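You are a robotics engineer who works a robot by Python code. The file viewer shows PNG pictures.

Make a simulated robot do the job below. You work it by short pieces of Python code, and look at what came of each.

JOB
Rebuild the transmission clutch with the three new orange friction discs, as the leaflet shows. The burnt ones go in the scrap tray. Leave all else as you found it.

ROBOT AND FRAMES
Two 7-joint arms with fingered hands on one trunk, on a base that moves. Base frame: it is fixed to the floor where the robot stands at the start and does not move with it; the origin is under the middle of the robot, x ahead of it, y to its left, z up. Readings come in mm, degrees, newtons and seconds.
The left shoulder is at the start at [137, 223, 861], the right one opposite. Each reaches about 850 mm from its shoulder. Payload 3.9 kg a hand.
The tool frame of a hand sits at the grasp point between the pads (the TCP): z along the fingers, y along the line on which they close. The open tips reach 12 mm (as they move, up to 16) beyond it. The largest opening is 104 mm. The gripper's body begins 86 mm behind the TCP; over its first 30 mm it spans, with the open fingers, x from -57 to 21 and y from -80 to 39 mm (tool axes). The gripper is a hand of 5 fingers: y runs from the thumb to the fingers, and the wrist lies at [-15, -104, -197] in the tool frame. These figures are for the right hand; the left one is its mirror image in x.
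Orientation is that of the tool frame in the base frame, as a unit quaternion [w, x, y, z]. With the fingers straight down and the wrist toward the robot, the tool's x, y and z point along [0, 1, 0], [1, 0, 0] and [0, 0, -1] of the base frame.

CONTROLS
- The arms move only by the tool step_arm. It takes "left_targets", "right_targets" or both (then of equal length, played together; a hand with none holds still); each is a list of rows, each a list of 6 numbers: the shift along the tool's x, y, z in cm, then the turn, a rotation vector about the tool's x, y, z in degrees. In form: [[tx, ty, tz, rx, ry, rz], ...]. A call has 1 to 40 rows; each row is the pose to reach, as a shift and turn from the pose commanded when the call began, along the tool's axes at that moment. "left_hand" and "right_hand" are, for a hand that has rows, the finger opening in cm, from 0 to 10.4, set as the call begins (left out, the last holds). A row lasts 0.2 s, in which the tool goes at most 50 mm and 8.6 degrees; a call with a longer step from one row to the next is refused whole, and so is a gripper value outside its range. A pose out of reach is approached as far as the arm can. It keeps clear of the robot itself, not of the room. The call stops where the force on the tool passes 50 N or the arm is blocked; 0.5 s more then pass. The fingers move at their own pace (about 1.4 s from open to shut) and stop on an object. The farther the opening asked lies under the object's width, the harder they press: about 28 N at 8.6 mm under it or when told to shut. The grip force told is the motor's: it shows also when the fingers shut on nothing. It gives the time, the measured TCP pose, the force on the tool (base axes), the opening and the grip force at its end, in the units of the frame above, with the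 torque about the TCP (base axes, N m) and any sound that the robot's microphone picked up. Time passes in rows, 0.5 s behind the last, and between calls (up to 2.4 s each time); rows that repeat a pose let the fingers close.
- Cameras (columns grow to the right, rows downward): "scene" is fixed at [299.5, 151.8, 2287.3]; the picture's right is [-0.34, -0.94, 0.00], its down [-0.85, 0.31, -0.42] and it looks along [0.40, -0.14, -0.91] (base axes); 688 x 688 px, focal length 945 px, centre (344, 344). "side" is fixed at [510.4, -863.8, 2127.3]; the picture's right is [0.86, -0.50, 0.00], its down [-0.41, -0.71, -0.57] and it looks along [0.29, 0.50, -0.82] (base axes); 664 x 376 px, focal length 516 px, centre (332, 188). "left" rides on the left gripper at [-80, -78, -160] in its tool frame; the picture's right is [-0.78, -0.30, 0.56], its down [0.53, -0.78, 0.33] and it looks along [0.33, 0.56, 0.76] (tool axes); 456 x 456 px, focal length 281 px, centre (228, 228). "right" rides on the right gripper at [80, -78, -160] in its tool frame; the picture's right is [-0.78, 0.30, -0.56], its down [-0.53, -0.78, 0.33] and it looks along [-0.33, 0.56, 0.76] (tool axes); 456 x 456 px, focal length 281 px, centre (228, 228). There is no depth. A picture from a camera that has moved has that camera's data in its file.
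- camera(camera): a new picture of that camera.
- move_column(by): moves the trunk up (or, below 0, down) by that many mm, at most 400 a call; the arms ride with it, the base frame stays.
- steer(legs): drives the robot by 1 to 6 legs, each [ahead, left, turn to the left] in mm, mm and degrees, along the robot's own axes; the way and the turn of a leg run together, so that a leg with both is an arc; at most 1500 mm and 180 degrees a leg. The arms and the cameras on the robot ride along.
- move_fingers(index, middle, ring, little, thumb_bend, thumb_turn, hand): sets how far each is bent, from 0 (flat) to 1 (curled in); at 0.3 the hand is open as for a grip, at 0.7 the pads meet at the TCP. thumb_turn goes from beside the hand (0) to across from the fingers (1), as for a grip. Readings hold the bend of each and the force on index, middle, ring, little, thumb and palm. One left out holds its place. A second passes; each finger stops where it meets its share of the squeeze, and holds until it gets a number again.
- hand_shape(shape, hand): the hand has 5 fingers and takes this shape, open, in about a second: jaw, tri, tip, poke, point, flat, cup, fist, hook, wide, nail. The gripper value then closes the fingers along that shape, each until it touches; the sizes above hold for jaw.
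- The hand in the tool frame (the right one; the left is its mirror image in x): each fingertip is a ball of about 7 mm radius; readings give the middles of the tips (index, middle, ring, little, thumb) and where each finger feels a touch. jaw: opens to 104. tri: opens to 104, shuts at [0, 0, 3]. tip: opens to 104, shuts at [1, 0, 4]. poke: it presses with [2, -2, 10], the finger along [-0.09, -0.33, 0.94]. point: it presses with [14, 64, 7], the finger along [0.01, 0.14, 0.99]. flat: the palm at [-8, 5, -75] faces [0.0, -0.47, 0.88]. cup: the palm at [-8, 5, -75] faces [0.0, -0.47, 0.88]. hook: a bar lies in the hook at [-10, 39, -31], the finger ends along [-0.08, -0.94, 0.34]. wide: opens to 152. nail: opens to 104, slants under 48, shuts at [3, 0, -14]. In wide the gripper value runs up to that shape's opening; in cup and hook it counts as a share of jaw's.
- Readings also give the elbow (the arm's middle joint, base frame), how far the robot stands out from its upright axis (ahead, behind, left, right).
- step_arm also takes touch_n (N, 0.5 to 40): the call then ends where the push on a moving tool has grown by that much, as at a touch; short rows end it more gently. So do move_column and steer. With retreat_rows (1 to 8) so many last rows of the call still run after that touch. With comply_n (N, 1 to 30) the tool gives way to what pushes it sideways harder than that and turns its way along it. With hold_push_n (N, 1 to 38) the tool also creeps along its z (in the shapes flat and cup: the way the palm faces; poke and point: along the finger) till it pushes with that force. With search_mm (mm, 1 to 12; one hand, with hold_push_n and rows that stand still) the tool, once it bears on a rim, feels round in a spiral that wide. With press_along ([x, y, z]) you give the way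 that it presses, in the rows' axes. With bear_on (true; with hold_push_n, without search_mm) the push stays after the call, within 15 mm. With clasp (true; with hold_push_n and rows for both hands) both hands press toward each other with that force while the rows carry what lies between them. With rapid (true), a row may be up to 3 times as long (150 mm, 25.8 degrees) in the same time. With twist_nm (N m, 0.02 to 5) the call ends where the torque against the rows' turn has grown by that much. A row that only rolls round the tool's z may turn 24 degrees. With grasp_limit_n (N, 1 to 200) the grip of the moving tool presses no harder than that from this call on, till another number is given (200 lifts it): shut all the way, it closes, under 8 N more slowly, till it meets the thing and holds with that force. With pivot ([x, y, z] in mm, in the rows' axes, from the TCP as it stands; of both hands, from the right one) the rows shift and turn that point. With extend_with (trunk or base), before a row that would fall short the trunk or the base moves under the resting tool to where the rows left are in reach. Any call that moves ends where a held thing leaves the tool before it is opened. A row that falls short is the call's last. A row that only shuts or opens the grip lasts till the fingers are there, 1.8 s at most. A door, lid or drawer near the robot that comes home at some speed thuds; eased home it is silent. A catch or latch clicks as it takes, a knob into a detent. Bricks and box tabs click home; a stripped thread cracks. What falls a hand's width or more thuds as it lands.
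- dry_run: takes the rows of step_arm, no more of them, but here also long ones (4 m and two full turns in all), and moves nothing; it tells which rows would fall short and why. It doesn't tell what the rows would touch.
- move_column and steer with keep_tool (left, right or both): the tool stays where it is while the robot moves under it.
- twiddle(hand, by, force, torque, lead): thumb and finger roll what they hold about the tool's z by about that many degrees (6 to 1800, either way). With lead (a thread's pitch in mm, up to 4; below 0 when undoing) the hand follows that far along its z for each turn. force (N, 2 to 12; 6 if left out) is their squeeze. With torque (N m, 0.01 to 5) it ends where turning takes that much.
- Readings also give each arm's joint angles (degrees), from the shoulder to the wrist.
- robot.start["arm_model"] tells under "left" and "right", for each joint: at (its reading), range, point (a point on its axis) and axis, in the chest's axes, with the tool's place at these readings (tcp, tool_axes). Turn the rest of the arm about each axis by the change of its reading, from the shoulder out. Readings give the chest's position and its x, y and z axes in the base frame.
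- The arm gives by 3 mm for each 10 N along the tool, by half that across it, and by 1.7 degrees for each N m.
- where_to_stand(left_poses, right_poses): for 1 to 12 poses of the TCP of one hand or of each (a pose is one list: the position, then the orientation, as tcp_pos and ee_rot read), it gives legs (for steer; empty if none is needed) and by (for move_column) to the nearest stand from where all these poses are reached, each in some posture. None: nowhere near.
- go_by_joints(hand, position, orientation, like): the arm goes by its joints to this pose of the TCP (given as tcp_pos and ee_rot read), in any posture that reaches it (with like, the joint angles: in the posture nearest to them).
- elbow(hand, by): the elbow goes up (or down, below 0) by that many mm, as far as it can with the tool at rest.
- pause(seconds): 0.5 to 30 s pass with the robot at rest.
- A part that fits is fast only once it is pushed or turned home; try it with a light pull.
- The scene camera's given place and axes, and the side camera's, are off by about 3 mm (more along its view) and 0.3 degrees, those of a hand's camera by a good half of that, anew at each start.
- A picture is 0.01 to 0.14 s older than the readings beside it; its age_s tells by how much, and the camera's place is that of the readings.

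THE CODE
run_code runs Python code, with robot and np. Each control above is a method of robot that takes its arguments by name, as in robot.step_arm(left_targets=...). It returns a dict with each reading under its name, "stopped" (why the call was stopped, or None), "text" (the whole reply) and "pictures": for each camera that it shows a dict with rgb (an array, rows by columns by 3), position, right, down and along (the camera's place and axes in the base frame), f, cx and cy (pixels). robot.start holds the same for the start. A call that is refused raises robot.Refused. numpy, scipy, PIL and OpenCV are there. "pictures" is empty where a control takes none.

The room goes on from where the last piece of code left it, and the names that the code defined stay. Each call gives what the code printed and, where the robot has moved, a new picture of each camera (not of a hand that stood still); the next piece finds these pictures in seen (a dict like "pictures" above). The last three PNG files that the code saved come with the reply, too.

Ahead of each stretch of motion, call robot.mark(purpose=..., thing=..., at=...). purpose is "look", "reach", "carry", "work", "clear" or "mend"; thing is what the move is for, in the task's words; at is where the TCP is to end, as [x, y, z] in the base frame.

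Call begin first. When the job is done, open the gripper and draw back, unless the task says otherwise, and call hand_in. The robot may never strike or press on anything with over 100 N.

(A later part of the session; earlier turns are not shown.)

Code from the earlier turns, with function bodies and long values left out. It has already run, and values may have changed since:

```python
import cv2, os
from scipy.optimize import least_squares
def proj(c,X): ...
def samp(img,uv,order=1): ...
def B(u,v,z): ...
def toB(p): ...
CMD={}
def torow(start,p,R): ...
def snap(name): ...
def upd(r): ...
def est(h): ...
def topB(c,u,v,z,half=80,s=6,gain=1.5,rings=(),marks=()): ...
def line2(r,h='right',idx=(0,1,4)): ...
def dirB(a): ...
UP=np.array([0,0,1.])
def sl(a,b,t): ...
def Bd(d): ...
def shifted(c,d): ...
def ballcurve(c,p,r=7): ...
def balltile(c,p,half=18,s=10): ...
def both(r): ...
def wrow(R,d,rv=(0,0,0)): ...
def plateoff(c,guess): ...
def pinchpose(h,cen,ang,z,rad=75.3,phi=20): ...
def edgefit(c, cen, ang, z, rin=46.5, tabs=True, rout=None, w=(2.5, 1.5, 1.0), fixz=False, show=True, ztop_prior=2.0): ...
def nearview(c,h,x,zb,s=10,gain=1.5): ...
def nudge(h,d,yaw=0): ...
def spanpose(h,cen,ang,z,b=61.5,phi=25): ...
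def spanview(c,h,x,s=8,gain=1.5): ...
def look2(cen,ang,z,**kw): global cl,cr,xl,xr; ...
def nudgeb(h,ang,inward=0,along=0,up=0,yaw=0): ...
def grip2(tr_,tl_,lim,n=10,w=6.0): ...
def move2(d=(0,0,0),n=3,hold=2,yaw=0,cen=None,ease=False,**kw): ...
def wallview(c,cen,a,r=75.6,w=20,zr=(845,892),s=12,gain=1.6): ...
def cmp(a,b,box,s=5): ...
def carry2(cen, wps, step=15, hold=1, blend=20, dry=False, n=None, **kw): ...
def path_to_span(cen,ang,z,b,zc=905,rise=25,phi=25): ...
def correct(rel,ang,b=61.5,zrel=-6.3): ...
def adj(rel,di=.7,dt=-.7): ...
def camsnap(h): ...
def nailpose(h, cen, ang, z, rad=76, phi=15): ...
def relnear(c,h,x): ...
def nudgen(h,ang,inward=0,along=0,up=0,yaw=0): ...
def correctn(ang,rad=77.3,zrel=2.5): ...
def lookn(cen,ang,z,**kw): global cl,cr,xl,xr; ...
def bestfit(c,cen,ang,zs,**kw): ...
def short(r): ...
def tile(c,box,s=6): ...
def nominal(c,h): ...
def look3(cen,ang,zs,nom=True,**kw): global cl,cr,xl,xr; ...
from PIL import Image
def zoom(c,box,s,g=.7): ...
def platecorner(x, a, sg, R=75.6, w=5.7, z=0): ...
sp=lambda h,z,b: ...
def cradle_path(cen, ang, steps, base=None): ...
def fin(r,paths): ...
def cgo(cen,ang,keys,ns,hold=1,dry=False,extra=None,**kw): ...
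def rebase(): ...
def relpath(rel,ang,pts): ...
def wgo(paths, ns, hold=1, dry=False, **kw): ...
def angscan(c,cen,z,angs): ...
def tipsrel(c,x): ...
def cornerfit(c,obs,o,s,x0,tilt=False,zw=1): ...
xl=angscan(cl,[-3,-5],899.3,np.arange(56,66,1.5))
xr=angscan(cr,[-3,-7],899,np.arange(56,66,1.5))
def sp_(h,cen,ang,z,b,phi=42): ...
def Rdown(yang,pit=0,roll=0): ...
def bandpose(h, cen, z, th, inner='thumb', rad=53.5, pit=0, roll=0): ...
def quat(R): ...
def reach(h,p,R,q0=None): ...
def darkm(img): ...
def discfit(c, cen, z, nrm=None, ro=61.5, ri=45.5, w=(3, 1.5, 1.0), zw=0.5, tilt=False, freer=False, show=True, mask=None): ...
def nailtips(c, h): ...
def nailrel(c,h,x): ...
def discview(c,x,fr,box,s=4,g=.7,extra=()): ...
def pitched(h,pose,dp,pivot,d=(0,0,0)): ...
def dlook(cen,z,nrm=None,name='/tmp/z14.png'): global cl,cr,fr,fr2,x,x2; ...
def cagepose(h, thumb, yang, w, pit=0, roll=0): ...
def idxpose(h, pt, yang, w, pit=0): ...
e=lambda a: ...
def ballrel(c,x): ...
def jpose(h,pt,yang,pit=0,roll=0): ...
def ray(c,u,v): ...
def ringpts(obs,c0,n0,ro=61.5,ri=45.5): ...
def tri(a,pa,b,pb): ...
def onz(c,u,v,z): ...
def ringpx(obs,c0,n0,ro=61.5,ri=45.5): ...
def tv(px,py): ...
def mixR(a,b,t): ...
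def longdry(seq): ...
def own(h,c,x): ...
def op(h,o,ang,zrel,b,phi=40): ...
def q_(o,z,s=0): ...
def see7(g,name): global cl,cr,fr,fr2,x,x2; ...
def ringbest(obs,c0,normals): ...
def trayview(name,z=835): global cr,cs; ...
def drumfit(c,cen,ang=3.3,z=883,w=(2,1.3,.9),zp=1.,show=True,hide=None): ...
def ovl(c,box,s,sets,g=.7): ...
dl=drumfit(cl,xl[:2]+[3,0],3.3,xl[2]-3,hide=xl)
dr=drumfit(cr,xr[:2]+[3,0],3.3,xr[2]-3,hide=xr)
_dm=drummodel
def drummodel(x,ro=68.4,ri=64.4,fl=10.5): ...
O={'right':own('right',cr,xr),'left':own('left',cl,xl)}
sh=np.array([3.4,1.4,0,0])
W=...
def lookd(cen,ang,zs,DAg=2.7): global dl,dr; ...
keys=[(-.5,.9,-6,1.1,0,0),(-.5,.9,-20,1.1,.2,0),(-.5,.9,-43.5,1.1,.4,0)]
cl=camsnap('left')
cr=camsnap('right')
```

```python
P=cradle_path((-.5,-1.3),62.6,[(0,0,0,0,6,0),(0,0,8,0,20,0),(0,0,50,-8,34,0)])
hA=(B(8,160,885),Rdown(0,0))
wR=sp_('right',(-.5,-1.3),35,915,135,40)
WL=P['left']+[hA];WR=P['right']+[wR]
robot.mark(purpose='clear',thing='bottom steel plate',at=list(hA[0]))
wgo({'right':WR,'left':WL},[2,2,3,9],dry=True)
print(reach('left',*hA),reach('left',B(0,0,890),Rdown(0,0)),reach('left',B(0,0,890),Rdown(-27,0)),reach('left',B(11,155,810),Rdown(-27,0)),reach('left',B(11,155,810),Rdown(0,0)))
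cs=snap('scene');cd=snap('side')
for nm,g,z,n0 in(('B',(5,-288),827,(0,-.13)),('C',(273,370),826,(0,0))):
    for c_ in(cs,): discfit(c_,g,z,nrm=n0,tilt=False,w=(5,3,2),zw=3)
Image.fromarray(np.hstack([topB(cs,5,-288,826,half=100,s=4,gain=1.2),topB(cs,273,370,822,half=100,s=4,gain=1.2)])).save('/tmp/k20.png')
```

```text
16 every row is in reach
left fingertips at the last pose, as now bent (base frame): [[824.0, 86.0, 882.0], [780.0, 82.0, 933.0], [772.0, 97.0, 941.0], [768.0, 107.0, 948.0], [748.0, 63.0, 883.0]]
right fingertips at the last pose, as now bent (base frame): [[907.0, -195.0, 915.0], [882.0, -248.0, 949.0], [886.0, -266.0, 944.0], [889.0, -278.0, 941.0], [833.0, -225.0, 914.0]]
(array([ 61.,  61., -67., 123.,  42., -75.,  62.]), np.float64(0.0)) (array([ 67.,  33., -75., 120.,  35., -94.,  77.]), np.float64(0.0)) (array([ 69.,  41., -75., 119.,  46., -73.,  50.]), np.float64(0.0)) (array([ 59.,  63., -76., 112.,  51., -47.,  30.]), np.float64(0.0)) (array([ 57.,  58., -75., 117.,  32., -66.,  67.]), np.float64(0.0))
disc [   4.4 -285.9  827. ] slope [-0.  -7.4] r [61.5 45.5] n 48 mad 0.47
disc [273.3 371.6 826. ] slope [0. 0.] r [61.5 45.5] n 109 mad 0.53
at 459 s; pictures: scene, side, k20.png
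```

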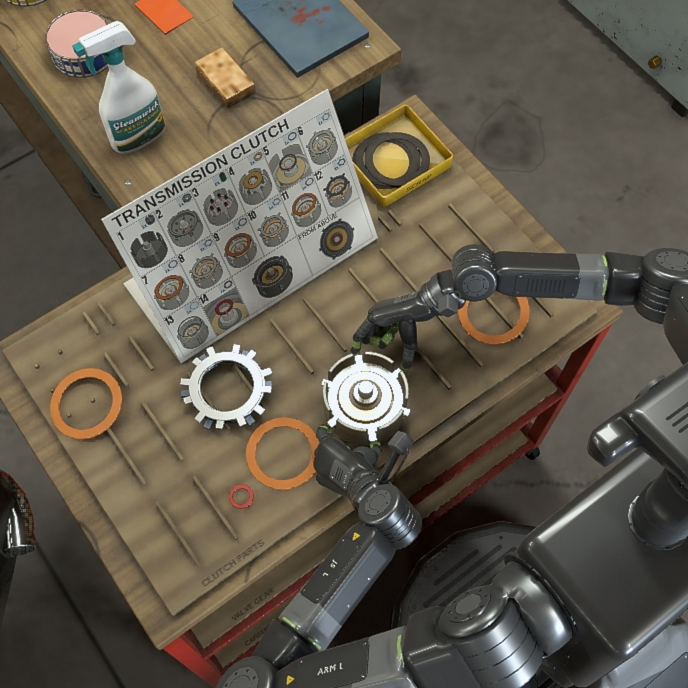

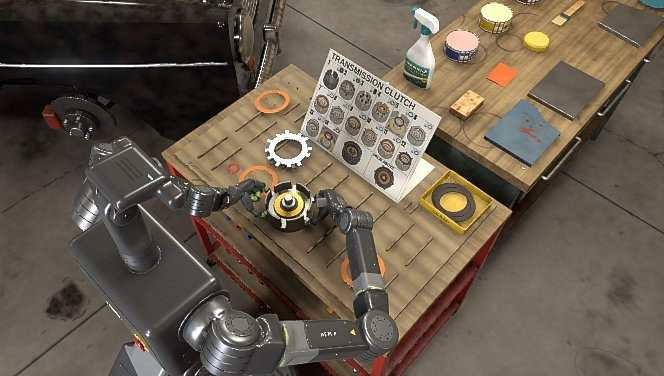

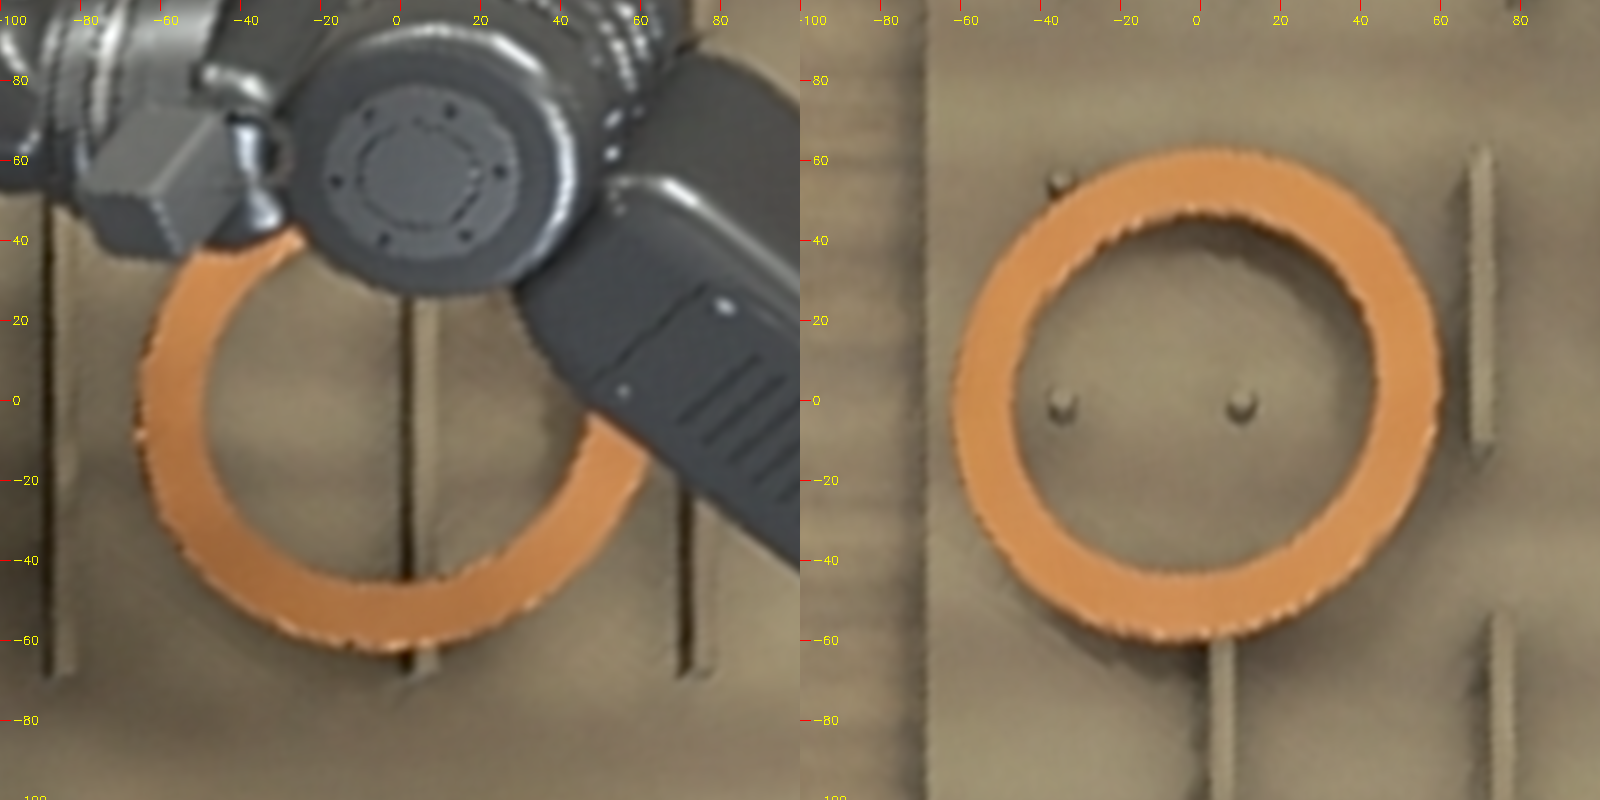

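```python
hA=(B(11,156,868),Rdown(-50,0))
P=cradle_path((-.5,-1.3),62.6,[(0,0,0,0,6,0),(0,0,8,0,20,0),(0,0,45,-8,36,0)])
wR=sp_('right',(-.5,-1.3),40,900,150,40)
WL=P['left']+[(B(-20,150,895),mixR(P['left'][-1][1],hA[1],.55)),hA];WR=P['right']+[sp_('right',(-.5,-1.3),47,897,128,40),wR]
robot.mark(purpose='reach',thing='new friction disc',at=list(hA[0]))
r=wgo({'right':WR,'left':WL},[2,2,3,9,8],hold=0,right_hand=7.2,left_hand=7.2)
r=upd(robot.hand_shape(shape='wide',hand='left'))
print(r['left_fingertips'],r['left_bend'],r['left_grip_width'])
cl=camsnap('left');x,fr=discfit(cl,(11,155),819,w=(5,3,1.5),freer=False)
Image.fromarray(discview(cl,x,fr,(0,0,456,456),2,extra=cl['tips'])).save('/tmp/k21.png')
```

```text
t465.0 
  r z900.5 F[ 0.1 -0.6 -0.5] | I 0.0 [0.5, 43.5, 4.0] None | T 0.1 [0.7, -43.6, 3.9] None
  l z868.8 F[ 0.3 -0.5  0.1] | I 0.1 [0.0, 42.6, 4.3] None | T 0.0 [0.5, -44.0, 3.0] None
right [-0.2 -1.4 -2. ] 74.5 0.1 [0.0, 0.1, 0.0, 0.0, 0.1, 0.0] [55.3, 51.7, -64.3, 113.5, 59.9, -41.5, 62.9]
left [ 0.  -1.3  1.6] 73.3 0.1 [0.1, 0.0, 0.1, 0.1, 0.0, 0.0] [68.2, 65.5, -75.6, 109.0, 83.9, -48.6, -10.3]
[[-6.0, 82.1, -14.1], [10.4, 81.4, -11.9], [27.9, 76.7, -12.5], [46.3, 69.0, -28.2], [0.7, -83.0, -13.0]] [0.15, 0.17, 0.18, 0.13, 0.0, 1.0] 151.5
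disc [ 10.2 155.8 816.6] slope [-0.  0.] r [61.5 45.6] n 130 mad 0.29
at 466 s; pictures: scene, right, left, side, k21.png
```

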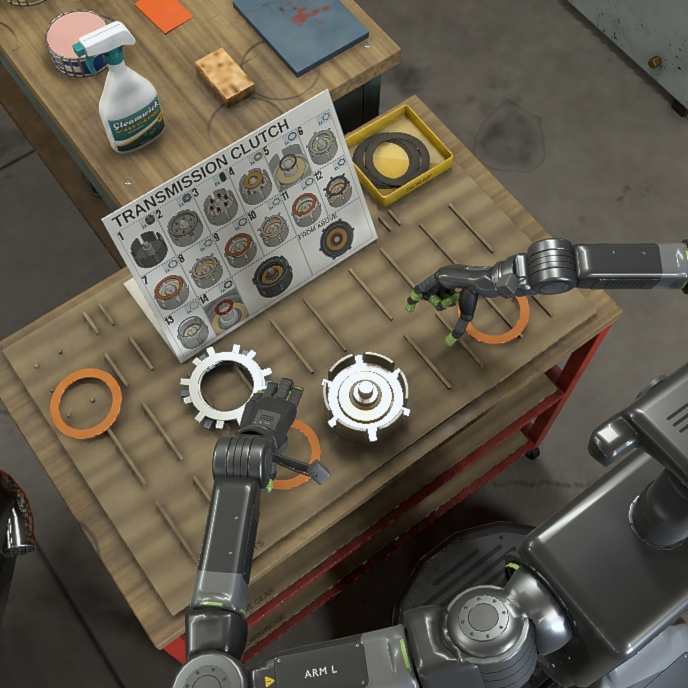

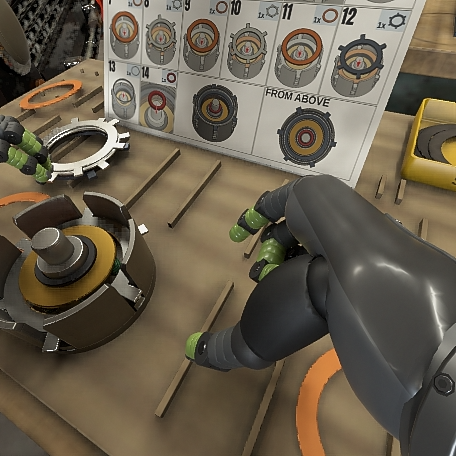

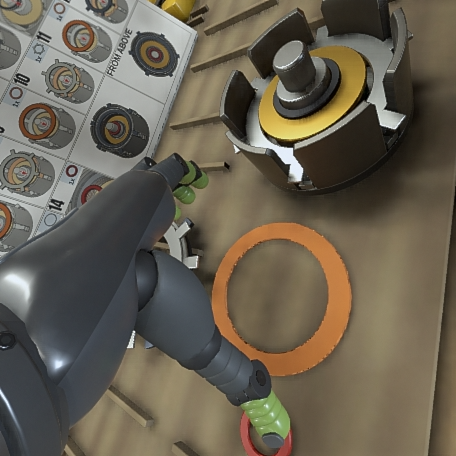

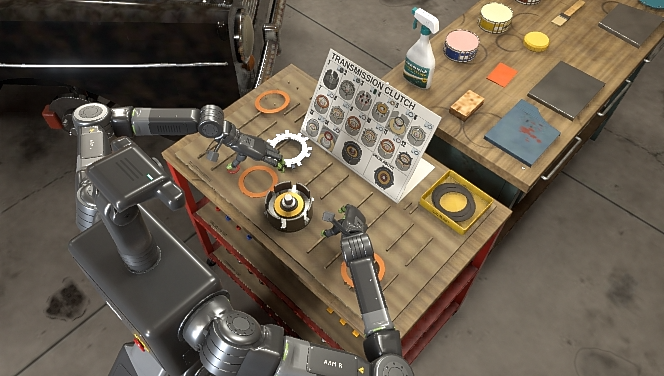

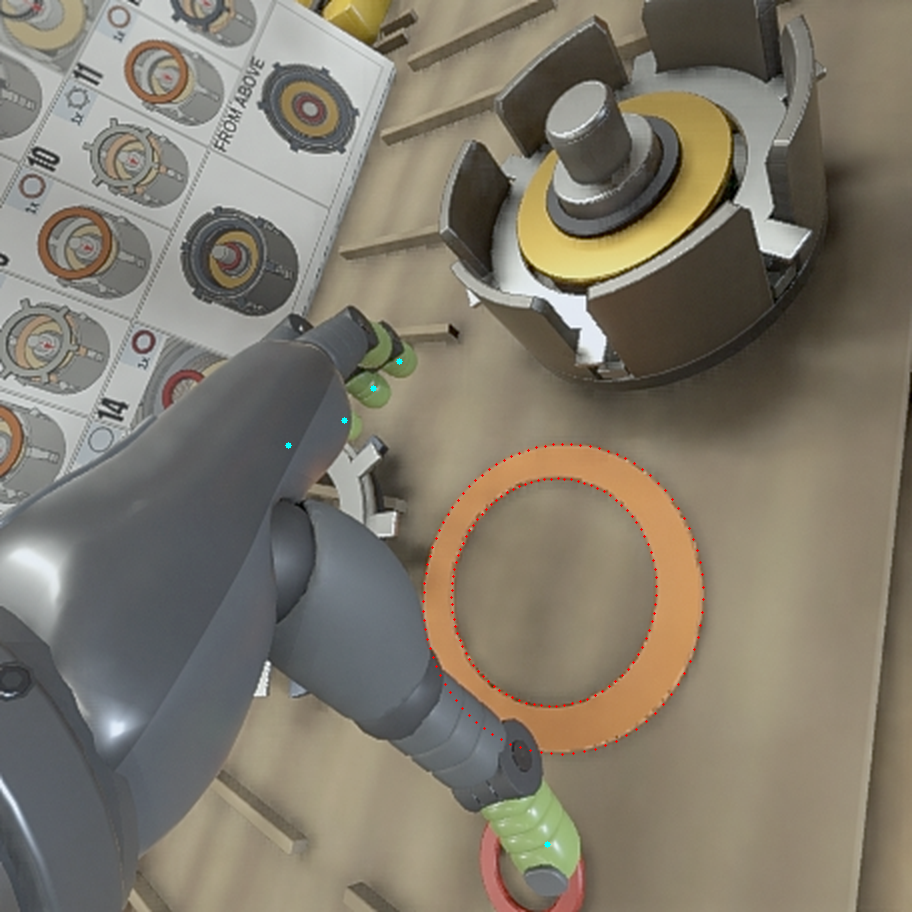

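```python
d=toB(CMD['left'][0])-toB(cl['tcp']);print(d)
RA=Rdown(-50,0);cA=B(x[0]+d[0],x[1]+d[1],0)
def widepose(c,R,z,xo=1.5): return (np.r_[c[:2],z]-R.apply([xo,0,0])*[1,1,0],R)
P=widepose(cA,RA,828)
robot.mark(purpose='reach',thing='new friction disc',at=list(P[0]))
r=wgo({'left':[P]},[5],hold=1,left_hand=13.2,grasp_limit_n=6)
print(r['left_fingertips'],r['left_bend'],r['left_grip_width'])
cl=camsnap('left');x,fr=discfit(cl,(10.2,155.8),818,w=(3,1.5,1))
def tiprel(c,x,idx=range(5)):
    for i in idx:
        d=toB(c['tips'][i])-x[:3];print('  tip',i,'R %.1f th %.1f z vs top %.1f'%(np.hypot(*d[:2]),np.degrees(np.arctan2(d[1],d[0])),d[2]))
tiprel(cl,x)
Image.fromarray(discview(cl,x,fr,(100,100,400,456),3,extra=cl['tips'])).save('/tmp/k22.png')
```

```text
[-1.11437276  1.89003131 -1.37726714]
t 467.3 [  8.9 155.  828.8] F None M [0.01, 0.02, -0.04] w 132.4 g 0.0 
      0 0.0 tip [-6.0, 73.2, -5.3] touch None
      1 0.1 tip [11.2, 72.3, -5.7] touch None
      4 0.0 tip [-0.2, -73.1, -7.6] touch None
[ 1.  -1.7  0.8] [0.2, 0.0, -0.1] [63.7, 64.4, -77.1, 106.9, 81.0, -43.7, -11.6]
[[-6.0, 73.2, -5.3], [11.2, 72.3, -5.7], [27.9, 74.0, -8.7], [42.9, 69.4, -28.7], [-0.2, -73.1, -7.6]] [0.22, 0.23, 0.2, 0.12, 0.0, 1.0] 132.4
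disc [  9.4 157.4 816.2] slope [-0. -0.] r [61.5 45.5] n 104 mad 0.17
  tip 0 R 74.5 th -54.9 z vs top 17.5
  tip 1 R 74.1 th -41.6 z vs top 17.9
  tip 2 R 79.9 th -29.9 z vs top 20.9
  tip 3 R 82.2 th -18.9 z vs top 40.9
  tip 4 R 72.1 th 130.4 z vs top 19.4
at 467 s; pictures: scene, left, side, k22.png
```

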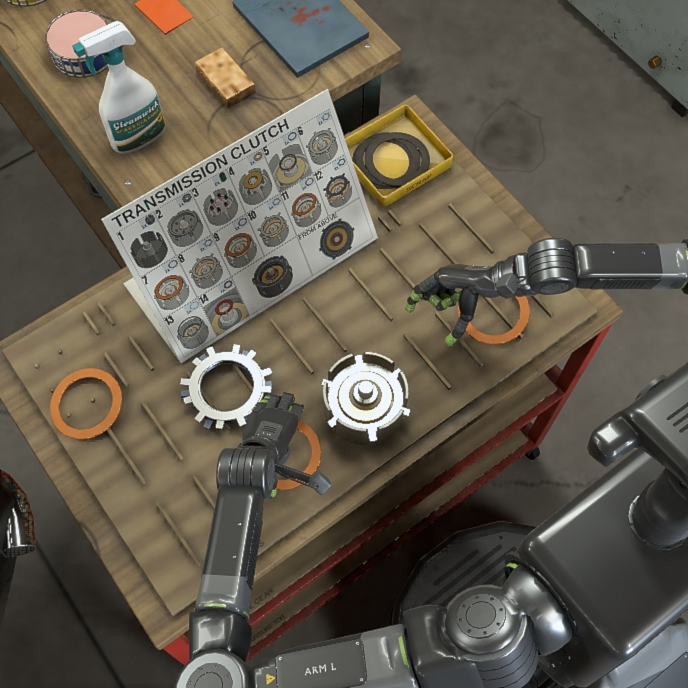

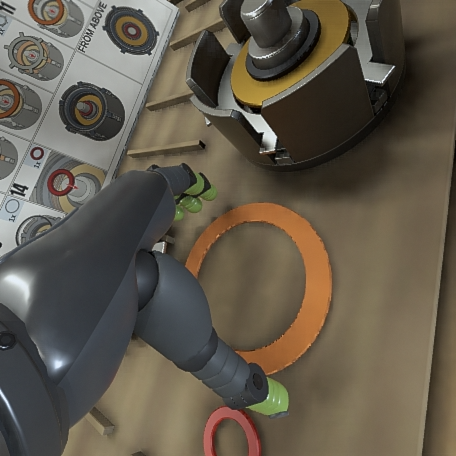

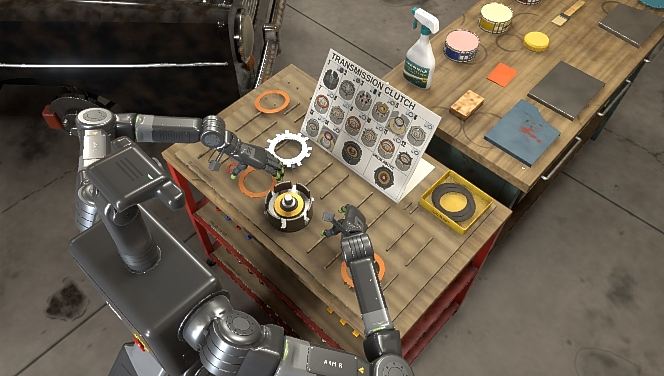

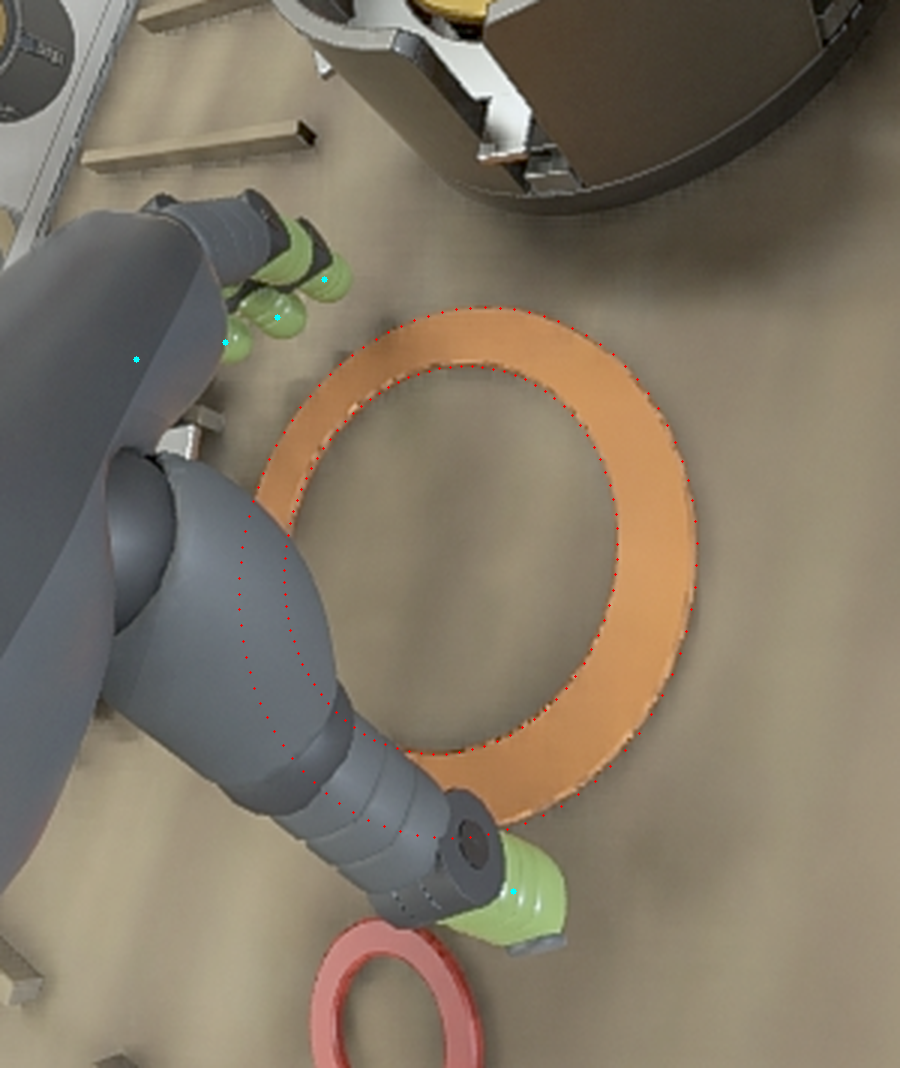

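```python
p,R=CMD['left'];R1=Rdown(-50,-.8);p1=p-1.0*dirB(-50)
r=wgo({'left':[(p1-7*UP,R1),(p1-16*UP,R1)]},[2,5],hold=0,left_hand=12.8,touch_n=2.5)
print(r['left_fingertips'],r['left_finger forces'])
r=upd(robot.step_arm(left_targets=[[0]*6]*5,left_hand=11.4,grasp_limit_n=6,hold_push_n=4));CMD['left']=(est('left')[0],R1)
line2(r,'left',(0,1,2,4));print(r['left_contact_force'])
cl=camsnap('left');x,fr=discfit(cl,(9.4,157.4),817,w=(3,1.5,1));tiprel(cl,x)
Image.fromarray(discview(cl,x,fr,(100,100,400,456),3,extra=cl['tips'])).save('/tmp/k23.png')
```

```text
t 469.6 [  6.6 157.3 815.4] F None M [0.1, 0.14, 0.02] w 127.7 g 4.9 stopped in row 7 (left hand): the force on the tool changed by as much as was asked; the commanded pose now lies on the row's line, as far along as the tool got
      0 0.5 tip [-6.3, 66.4, -3.1] touch [-5.0, 62.7, 1.2]
      1 0.3 tip [11.1, 69.7, -2.7] touch None
      4 2.8 tip [-0.5, -67.9, -3.9] touch [0.0, -67.7, 3.4]
[-0.6 -0.2  3.4] [-0.5, -0.2, 3.4] [61.8, 64.5, -77.4, 106.2, 80.4, -41.4, -12.5]
[[-6.3, 66.4, -3.1], [11.1, 69.7, -2.7], [26.7, 72.5, -7.3], [43.4, 68.2, -28.5], [-0.5, -67.9, -3.9]] [0.5, 0.3, 0.0, 0.0, 2.8, 0.0]
t 471.1 [  7.  155.6 817.4] F [-1.15, 0.87, 4.99] M [0.07, 0.12, -0.03] w 122.2 g 5.3 
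      0 1.0 tip [-5.6, 64.8, -2.1] touch [-5.3, 62.2, 2.7]
      1 1.3 tip [10.7, 66.9, -0.9] touch [7.7, 70.5, 5.9]
      2 0.2 tip [27.1, 63.2, -1.0] touch None
      4 3.7 tip [0.4, -65.2, -1.2] touch [-2.7, -69.8, 3.7]
[-0.9, 0.3, 6.0]
disc [  8.9 157.8 817.4] slope [-0. -0.] r [61.5 45.5] n 100 mad 0.25
  tip 0 R 65.0 th -56.4 z vs top 3.5
  tip 1 R 67.4 th -42.3 z vs top 2.4
  tip 2 R 68.0 th -28.0 z vs top 2.5
  tip 3 R 72.6 th -15.3 z vs top 22.7
  tip 4 R 65.3 th 130.9 z vs top 1.3
at 471 s; pictures: scene, left, side, k23.png
```

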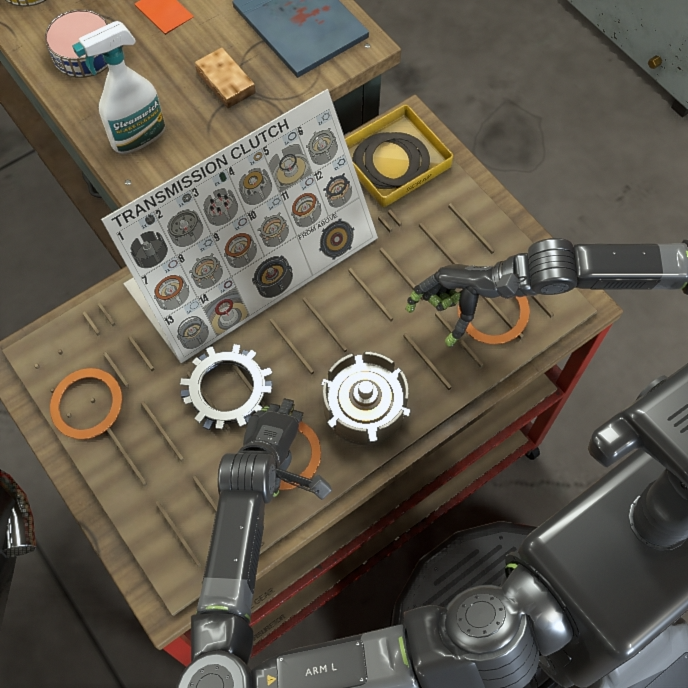

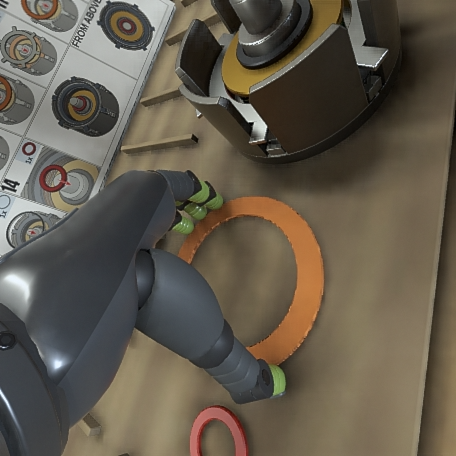

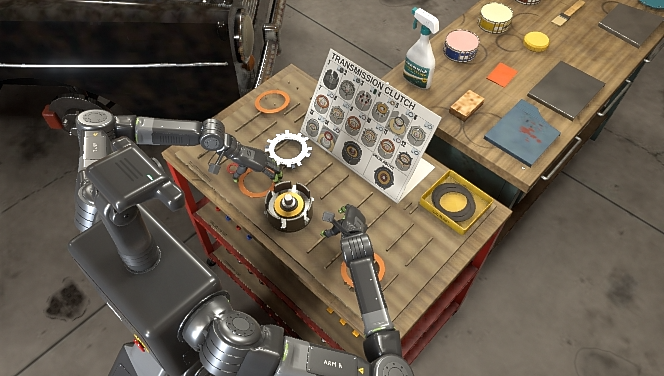

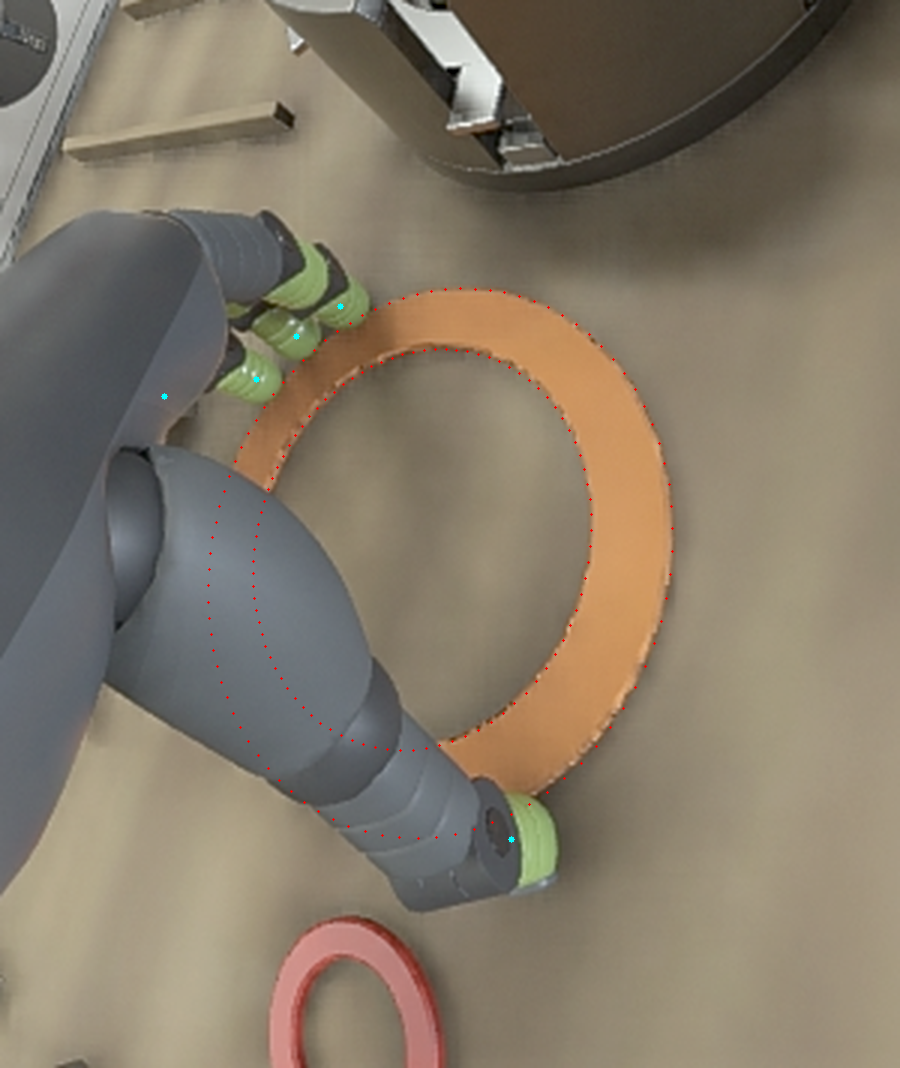

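```python
p,R=CMD['left']
robot.mark(purpose='carry',thing='new friction disc',at=list(p+12*UP))
r=wgo({'left':[(p+12*UP,R)]},[5],hold=2)
line2(r,'left',(0,1,2,4))
cl=camsnap('left')
for z0 in(818,827): x,fr=discfit(cl,(8.9,157.8),z0,w=(3,1.5,1),tilt=True)
Image.fromarray(zoom(cl,(100,100,400,456),3)).save('/tmp/k24.png')
```

```text
t 472.6 [  8.6 156.5 823.8] F None M [0.04, 0.04, -0.02] w 114.9 g 5.7 stopped in row 5 (left hand): the held thing left the tool; the commanded pose is now the measured one
      0 0.0 tip [-5.8, 59.8, 1.1] touch None
      1 0.1 tip [10.4, 63.5, 1.6] touch None
      4 0.8 tip [-0.2, -56.6, -0.1] touch [-0.5, -57.2, 7.9]
[ 1.5  0.8 -5.5] [-0.3, -0.9, 0.6] [62.4, 64.7, -76.7, 106.7, 81.0, -42.4, -12.3]
t 472.6 [  8.6 156.5 823.8] F None M [0.04, 0.04, -0.02] w 114.9 g 5.7 stopped in row 5 (left hand): the held thing left the tool; the commanded pose is now the measured one
      0 0.0 tip [-5.8, 59.8, 1.1] touch None
      1 0.1 tip [10.4, 63.5, 1.6] touch None
      2 0.0 tip [27.1, 64.2, -3.1] touch None
      4 0.8 tip [-0.2, -56.6, -0.1] touch [-0.5, -57.2, 7.9]
disc [  8.7 157.5 820.6] slope [ 0.7 -1.4] r [61.5 45.5] n 96 mad 0.24
disc [  9.2 157.3 824.5] slope [-7.8 -3.8] r [61.5 45.5] n 84 mad 0.25
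at 473 s; pictures: scene, left, side, k24.png
```

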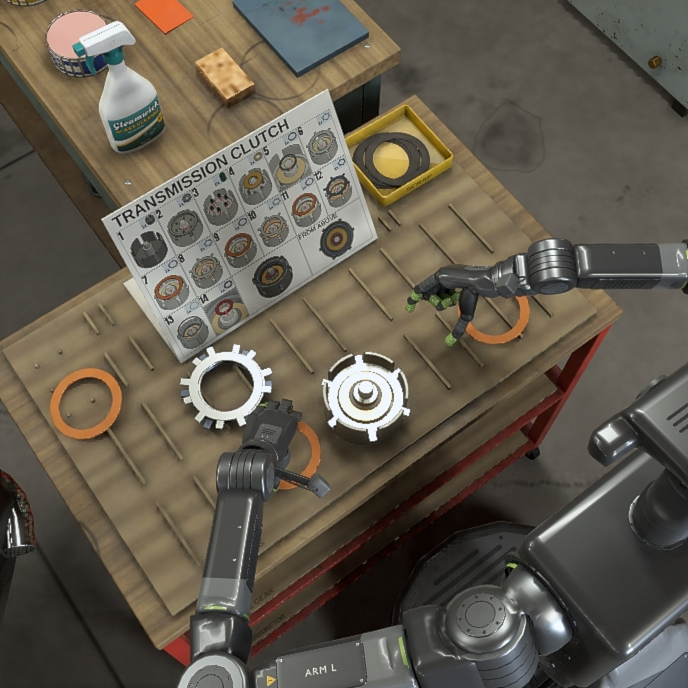

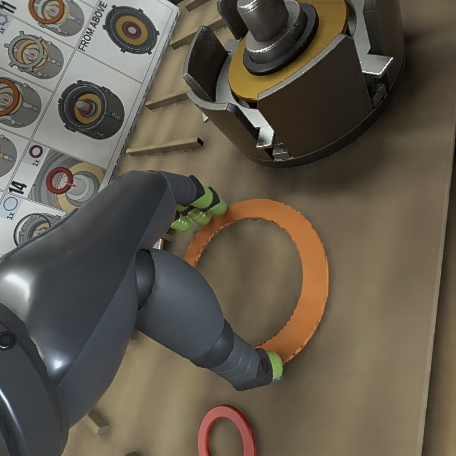

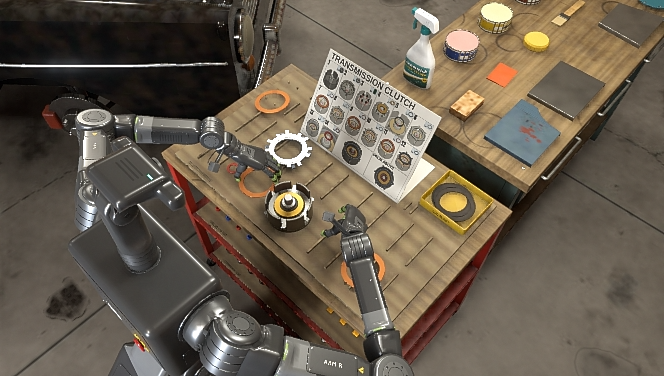

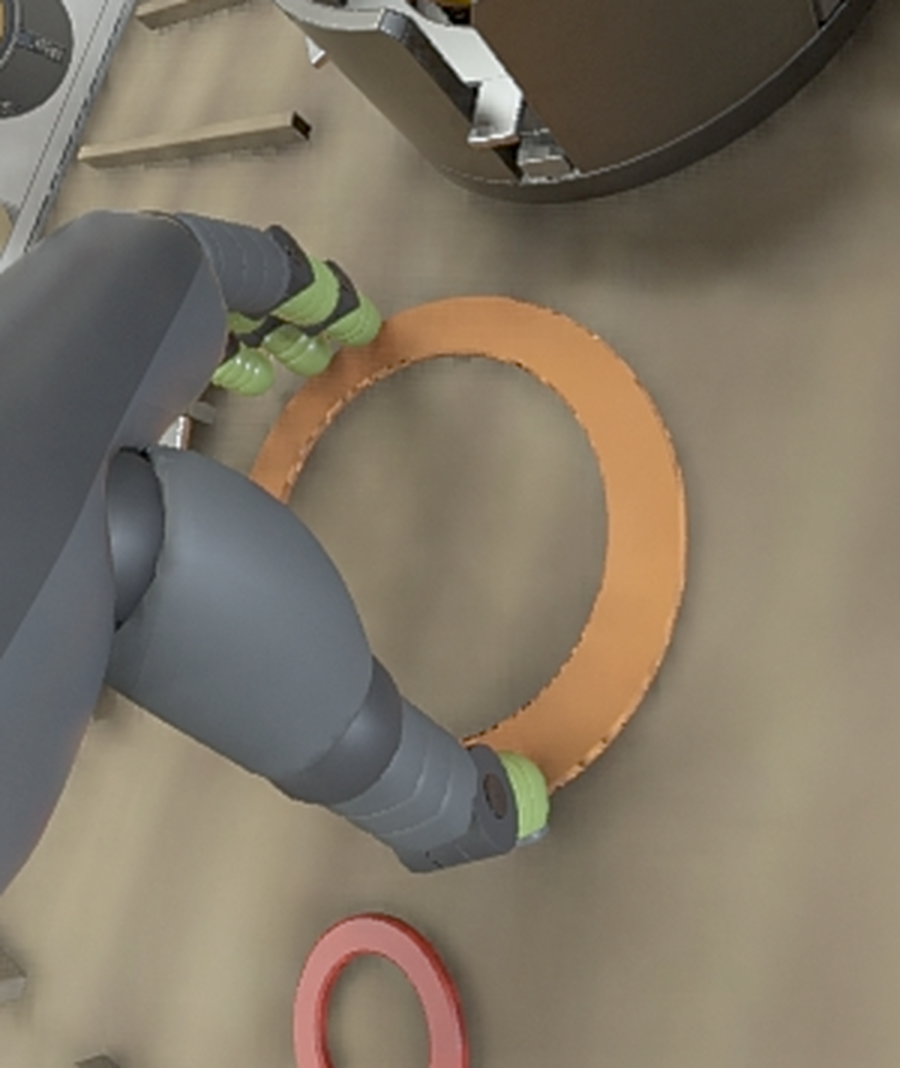

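```python
d=toB(CMD['left'][0])-toB(cl['tcp']);print(d)
R1=Rdown(-50,0.1);cA=B(8.9+d[0],157.8+d[1],0)
robot.mark(purpose='mend',thing='new friction disc',at=list(widepose(cA,R1,815)[0]))
r=wgo({'left':[widepose(cA,R1,827,1.2),widepose(cA,R1,816,1.2)]},[3,3],hold=0,left_hand=13.5,grasp_limit_n=1)
r=upd(robot.step_arm(left_targets=[[0]*6]*7,hold_push_n=8));CMD['left']=(est('left')[0],R1)
line2(r,'left',(0,1,2,4));print(r['left_contact_force'])
cl=camsnap('left');x,fr=discfit(cl,(8.9,157.8),817,w=(3,1.5,1));tiprel(cl,x)
Image.fromarray(discview(cl,x,fr,(100,100,400,456),3,extra=cl['tips'])).save('/tmp/k25.png')
```

```text
[-0.77560677 -1.02904864 -0.8995076 ]
t 474.4 [  6.1 155.7 815.5] F None M [0.03, -0.01, 0.02] w 135.1 g 0.1 
      0 0.1 tip [-6.2, 74.0, -7.0] touch None
      1 0.0 tip [10.9, 73.6, -6.1] touch None
      4 0.0 tip [0.4, -75.9, -7.2] touch None
[-1.1 -0.3 -0.5] [0.7, 1.1, 0.0] [62.0, 64.0, -77.1, 106.2, 80.3, -42.9, -11.9]
t 476.1 [  6.9 155.7 811.2] F [-1.41, 1.37, 6.28] M [-0.18, -0.42, 0.07] w 134.5 g 0.0 
      0 0.0 tip [-6.2, 74.0, -7.0] touch None
      1 7.9 tip [10.9, 73.6, -6.1] touch [8.7, 78.3, 1.1]
      2 0.1 tip [26.8, 75.6, -10.3] touch None
      4 1.9 tip [-0.3, -75.4, -7.9] touch [-0.4, -75.1, -0.6]
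[-2.5, 1.9, 9.7]
disc [ 10.2 156.6 815.6] slope [-0. -0.] r [61.5 45.5] n 95 mad 0.16
  tip 0 R 73.6 th -55.9 z vs top 3.1
  tip 1 R 73.3 th -42.5 z vs top 2.3
  tip 2 R 78.8 th -31.2 z vs top 6.5
  tip 3 R 81.4 th -18.8 z vs top 25.9
  tip 4 R 76.3 th 131.6 z vs top 2.2
at 476 s; pictures: scene, left, side, k25.png
```

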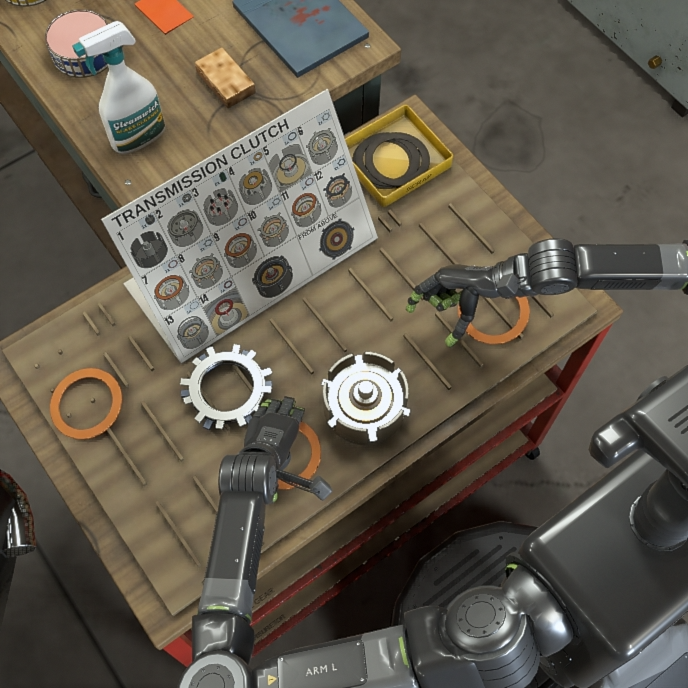

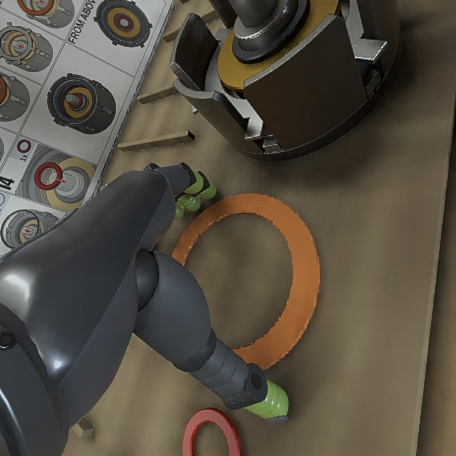

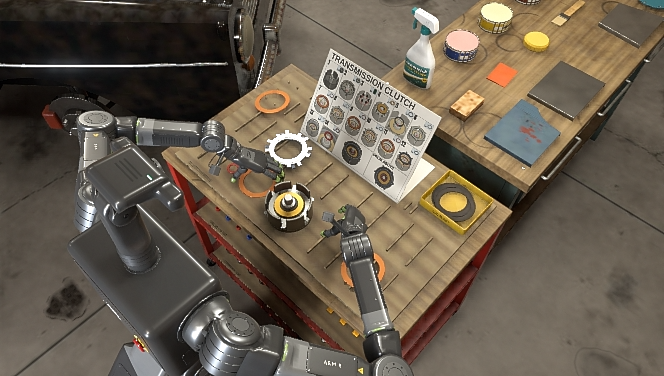

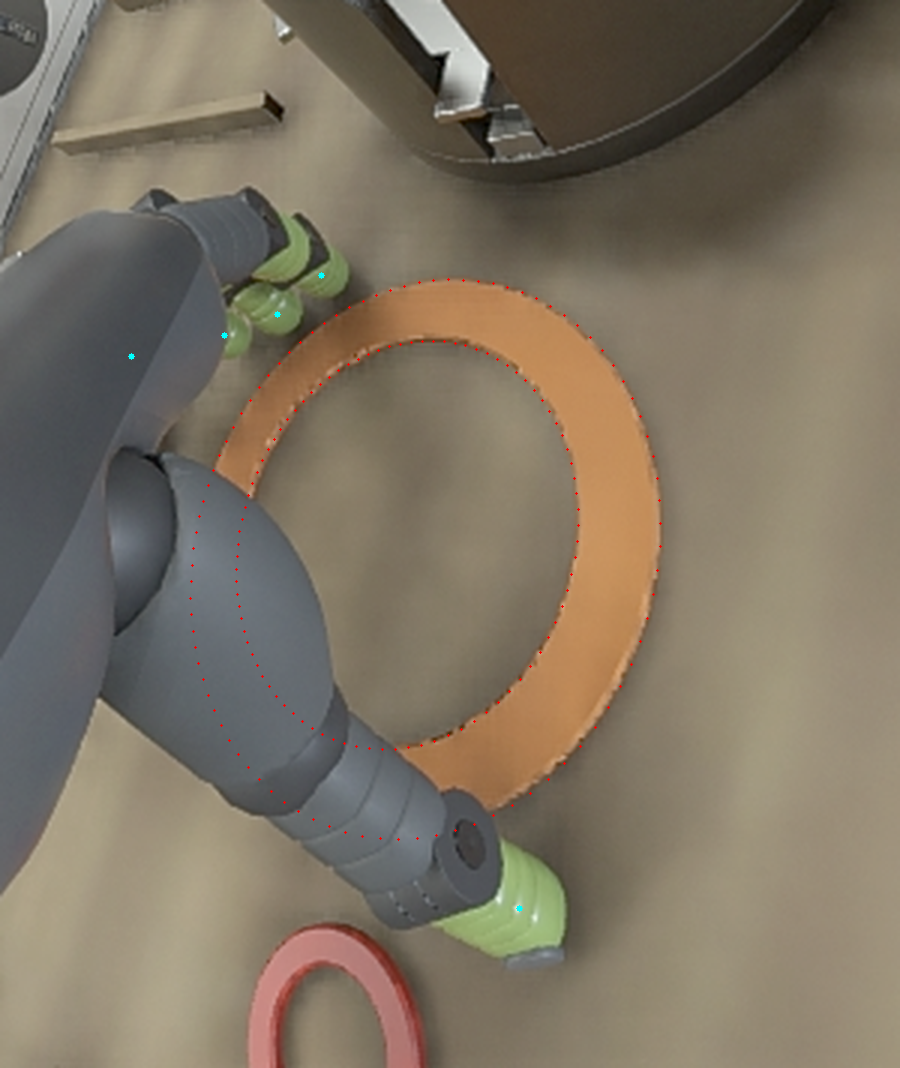

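```python
R2=Rdown(-50,-.3,-2.5)
print('index lower by',(R2.apply([-6,67,-2])-R2.apply([11,67,-2]))[2])
p,R=CMD['left'];row=torow((p,R),p,R2)
r=upd(robot.step_arm(left_targets=[row]*8,left_hand=11.4,grasp_limit_n=7.5,hold_push_n=7));CMD['left']=(est('left')[0],R2)
line2(r,'left',(0,1,2,4));print(r['left_contact_force'])
cl=camsnap('left');x,fr=discfit(cl,(9,157.8),816,w=(3,1.5,1));tiprel(cl,x)
cr=camsnap('right')
Image.fromarray(np.hstack([zoom(cl,(150,160,270,280),8),zoom(cl,(200,310,320,430),8)])).save('/tmp/k26.png')
```

```text
index lower by 0.741529585210712
t 478.4 [  8.3 155.5 817.1] F [0.19, -0.65, 9.48] M [0.12, -0.02, -0.06] w 120.3 g 4.6 
      0 1.9 tip [-6.0, 62.8, 0.3] touch [-5.3, 58.9, 4.3]
      1 1.8 tip [11.1, 67.7, -0.7] touch [15.2, 71.5, 6.3]
      2 1.2 tip [26.5, 62.5, -1.5] touch [30.2, 65.7, 4.4]
      4 6.1 tip [0.3, -64.7, -1.4] touch [3.0, -65.9, 3.9]
[-0.6, -0.2, 9.3]
disc [  8.7 157.1 817.7] slope [-0.  0.] r [61.5 45.5] n 100 mad 0.18
  tip 0 R 64.2 th -56.7 z vs top 2.1
  tip 1 R 69.4 th -42.0 z vs top 2.6
  tip 2 R 68.3 th -28.5 z vs top 2.8
  tip 3 R 71.9 th -13.7 z vs top 20.3
  tip 4 R 63.7 th 131.0 z vs top 2.0
at 478 s; pictures: scene, left, side, k26.png
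```

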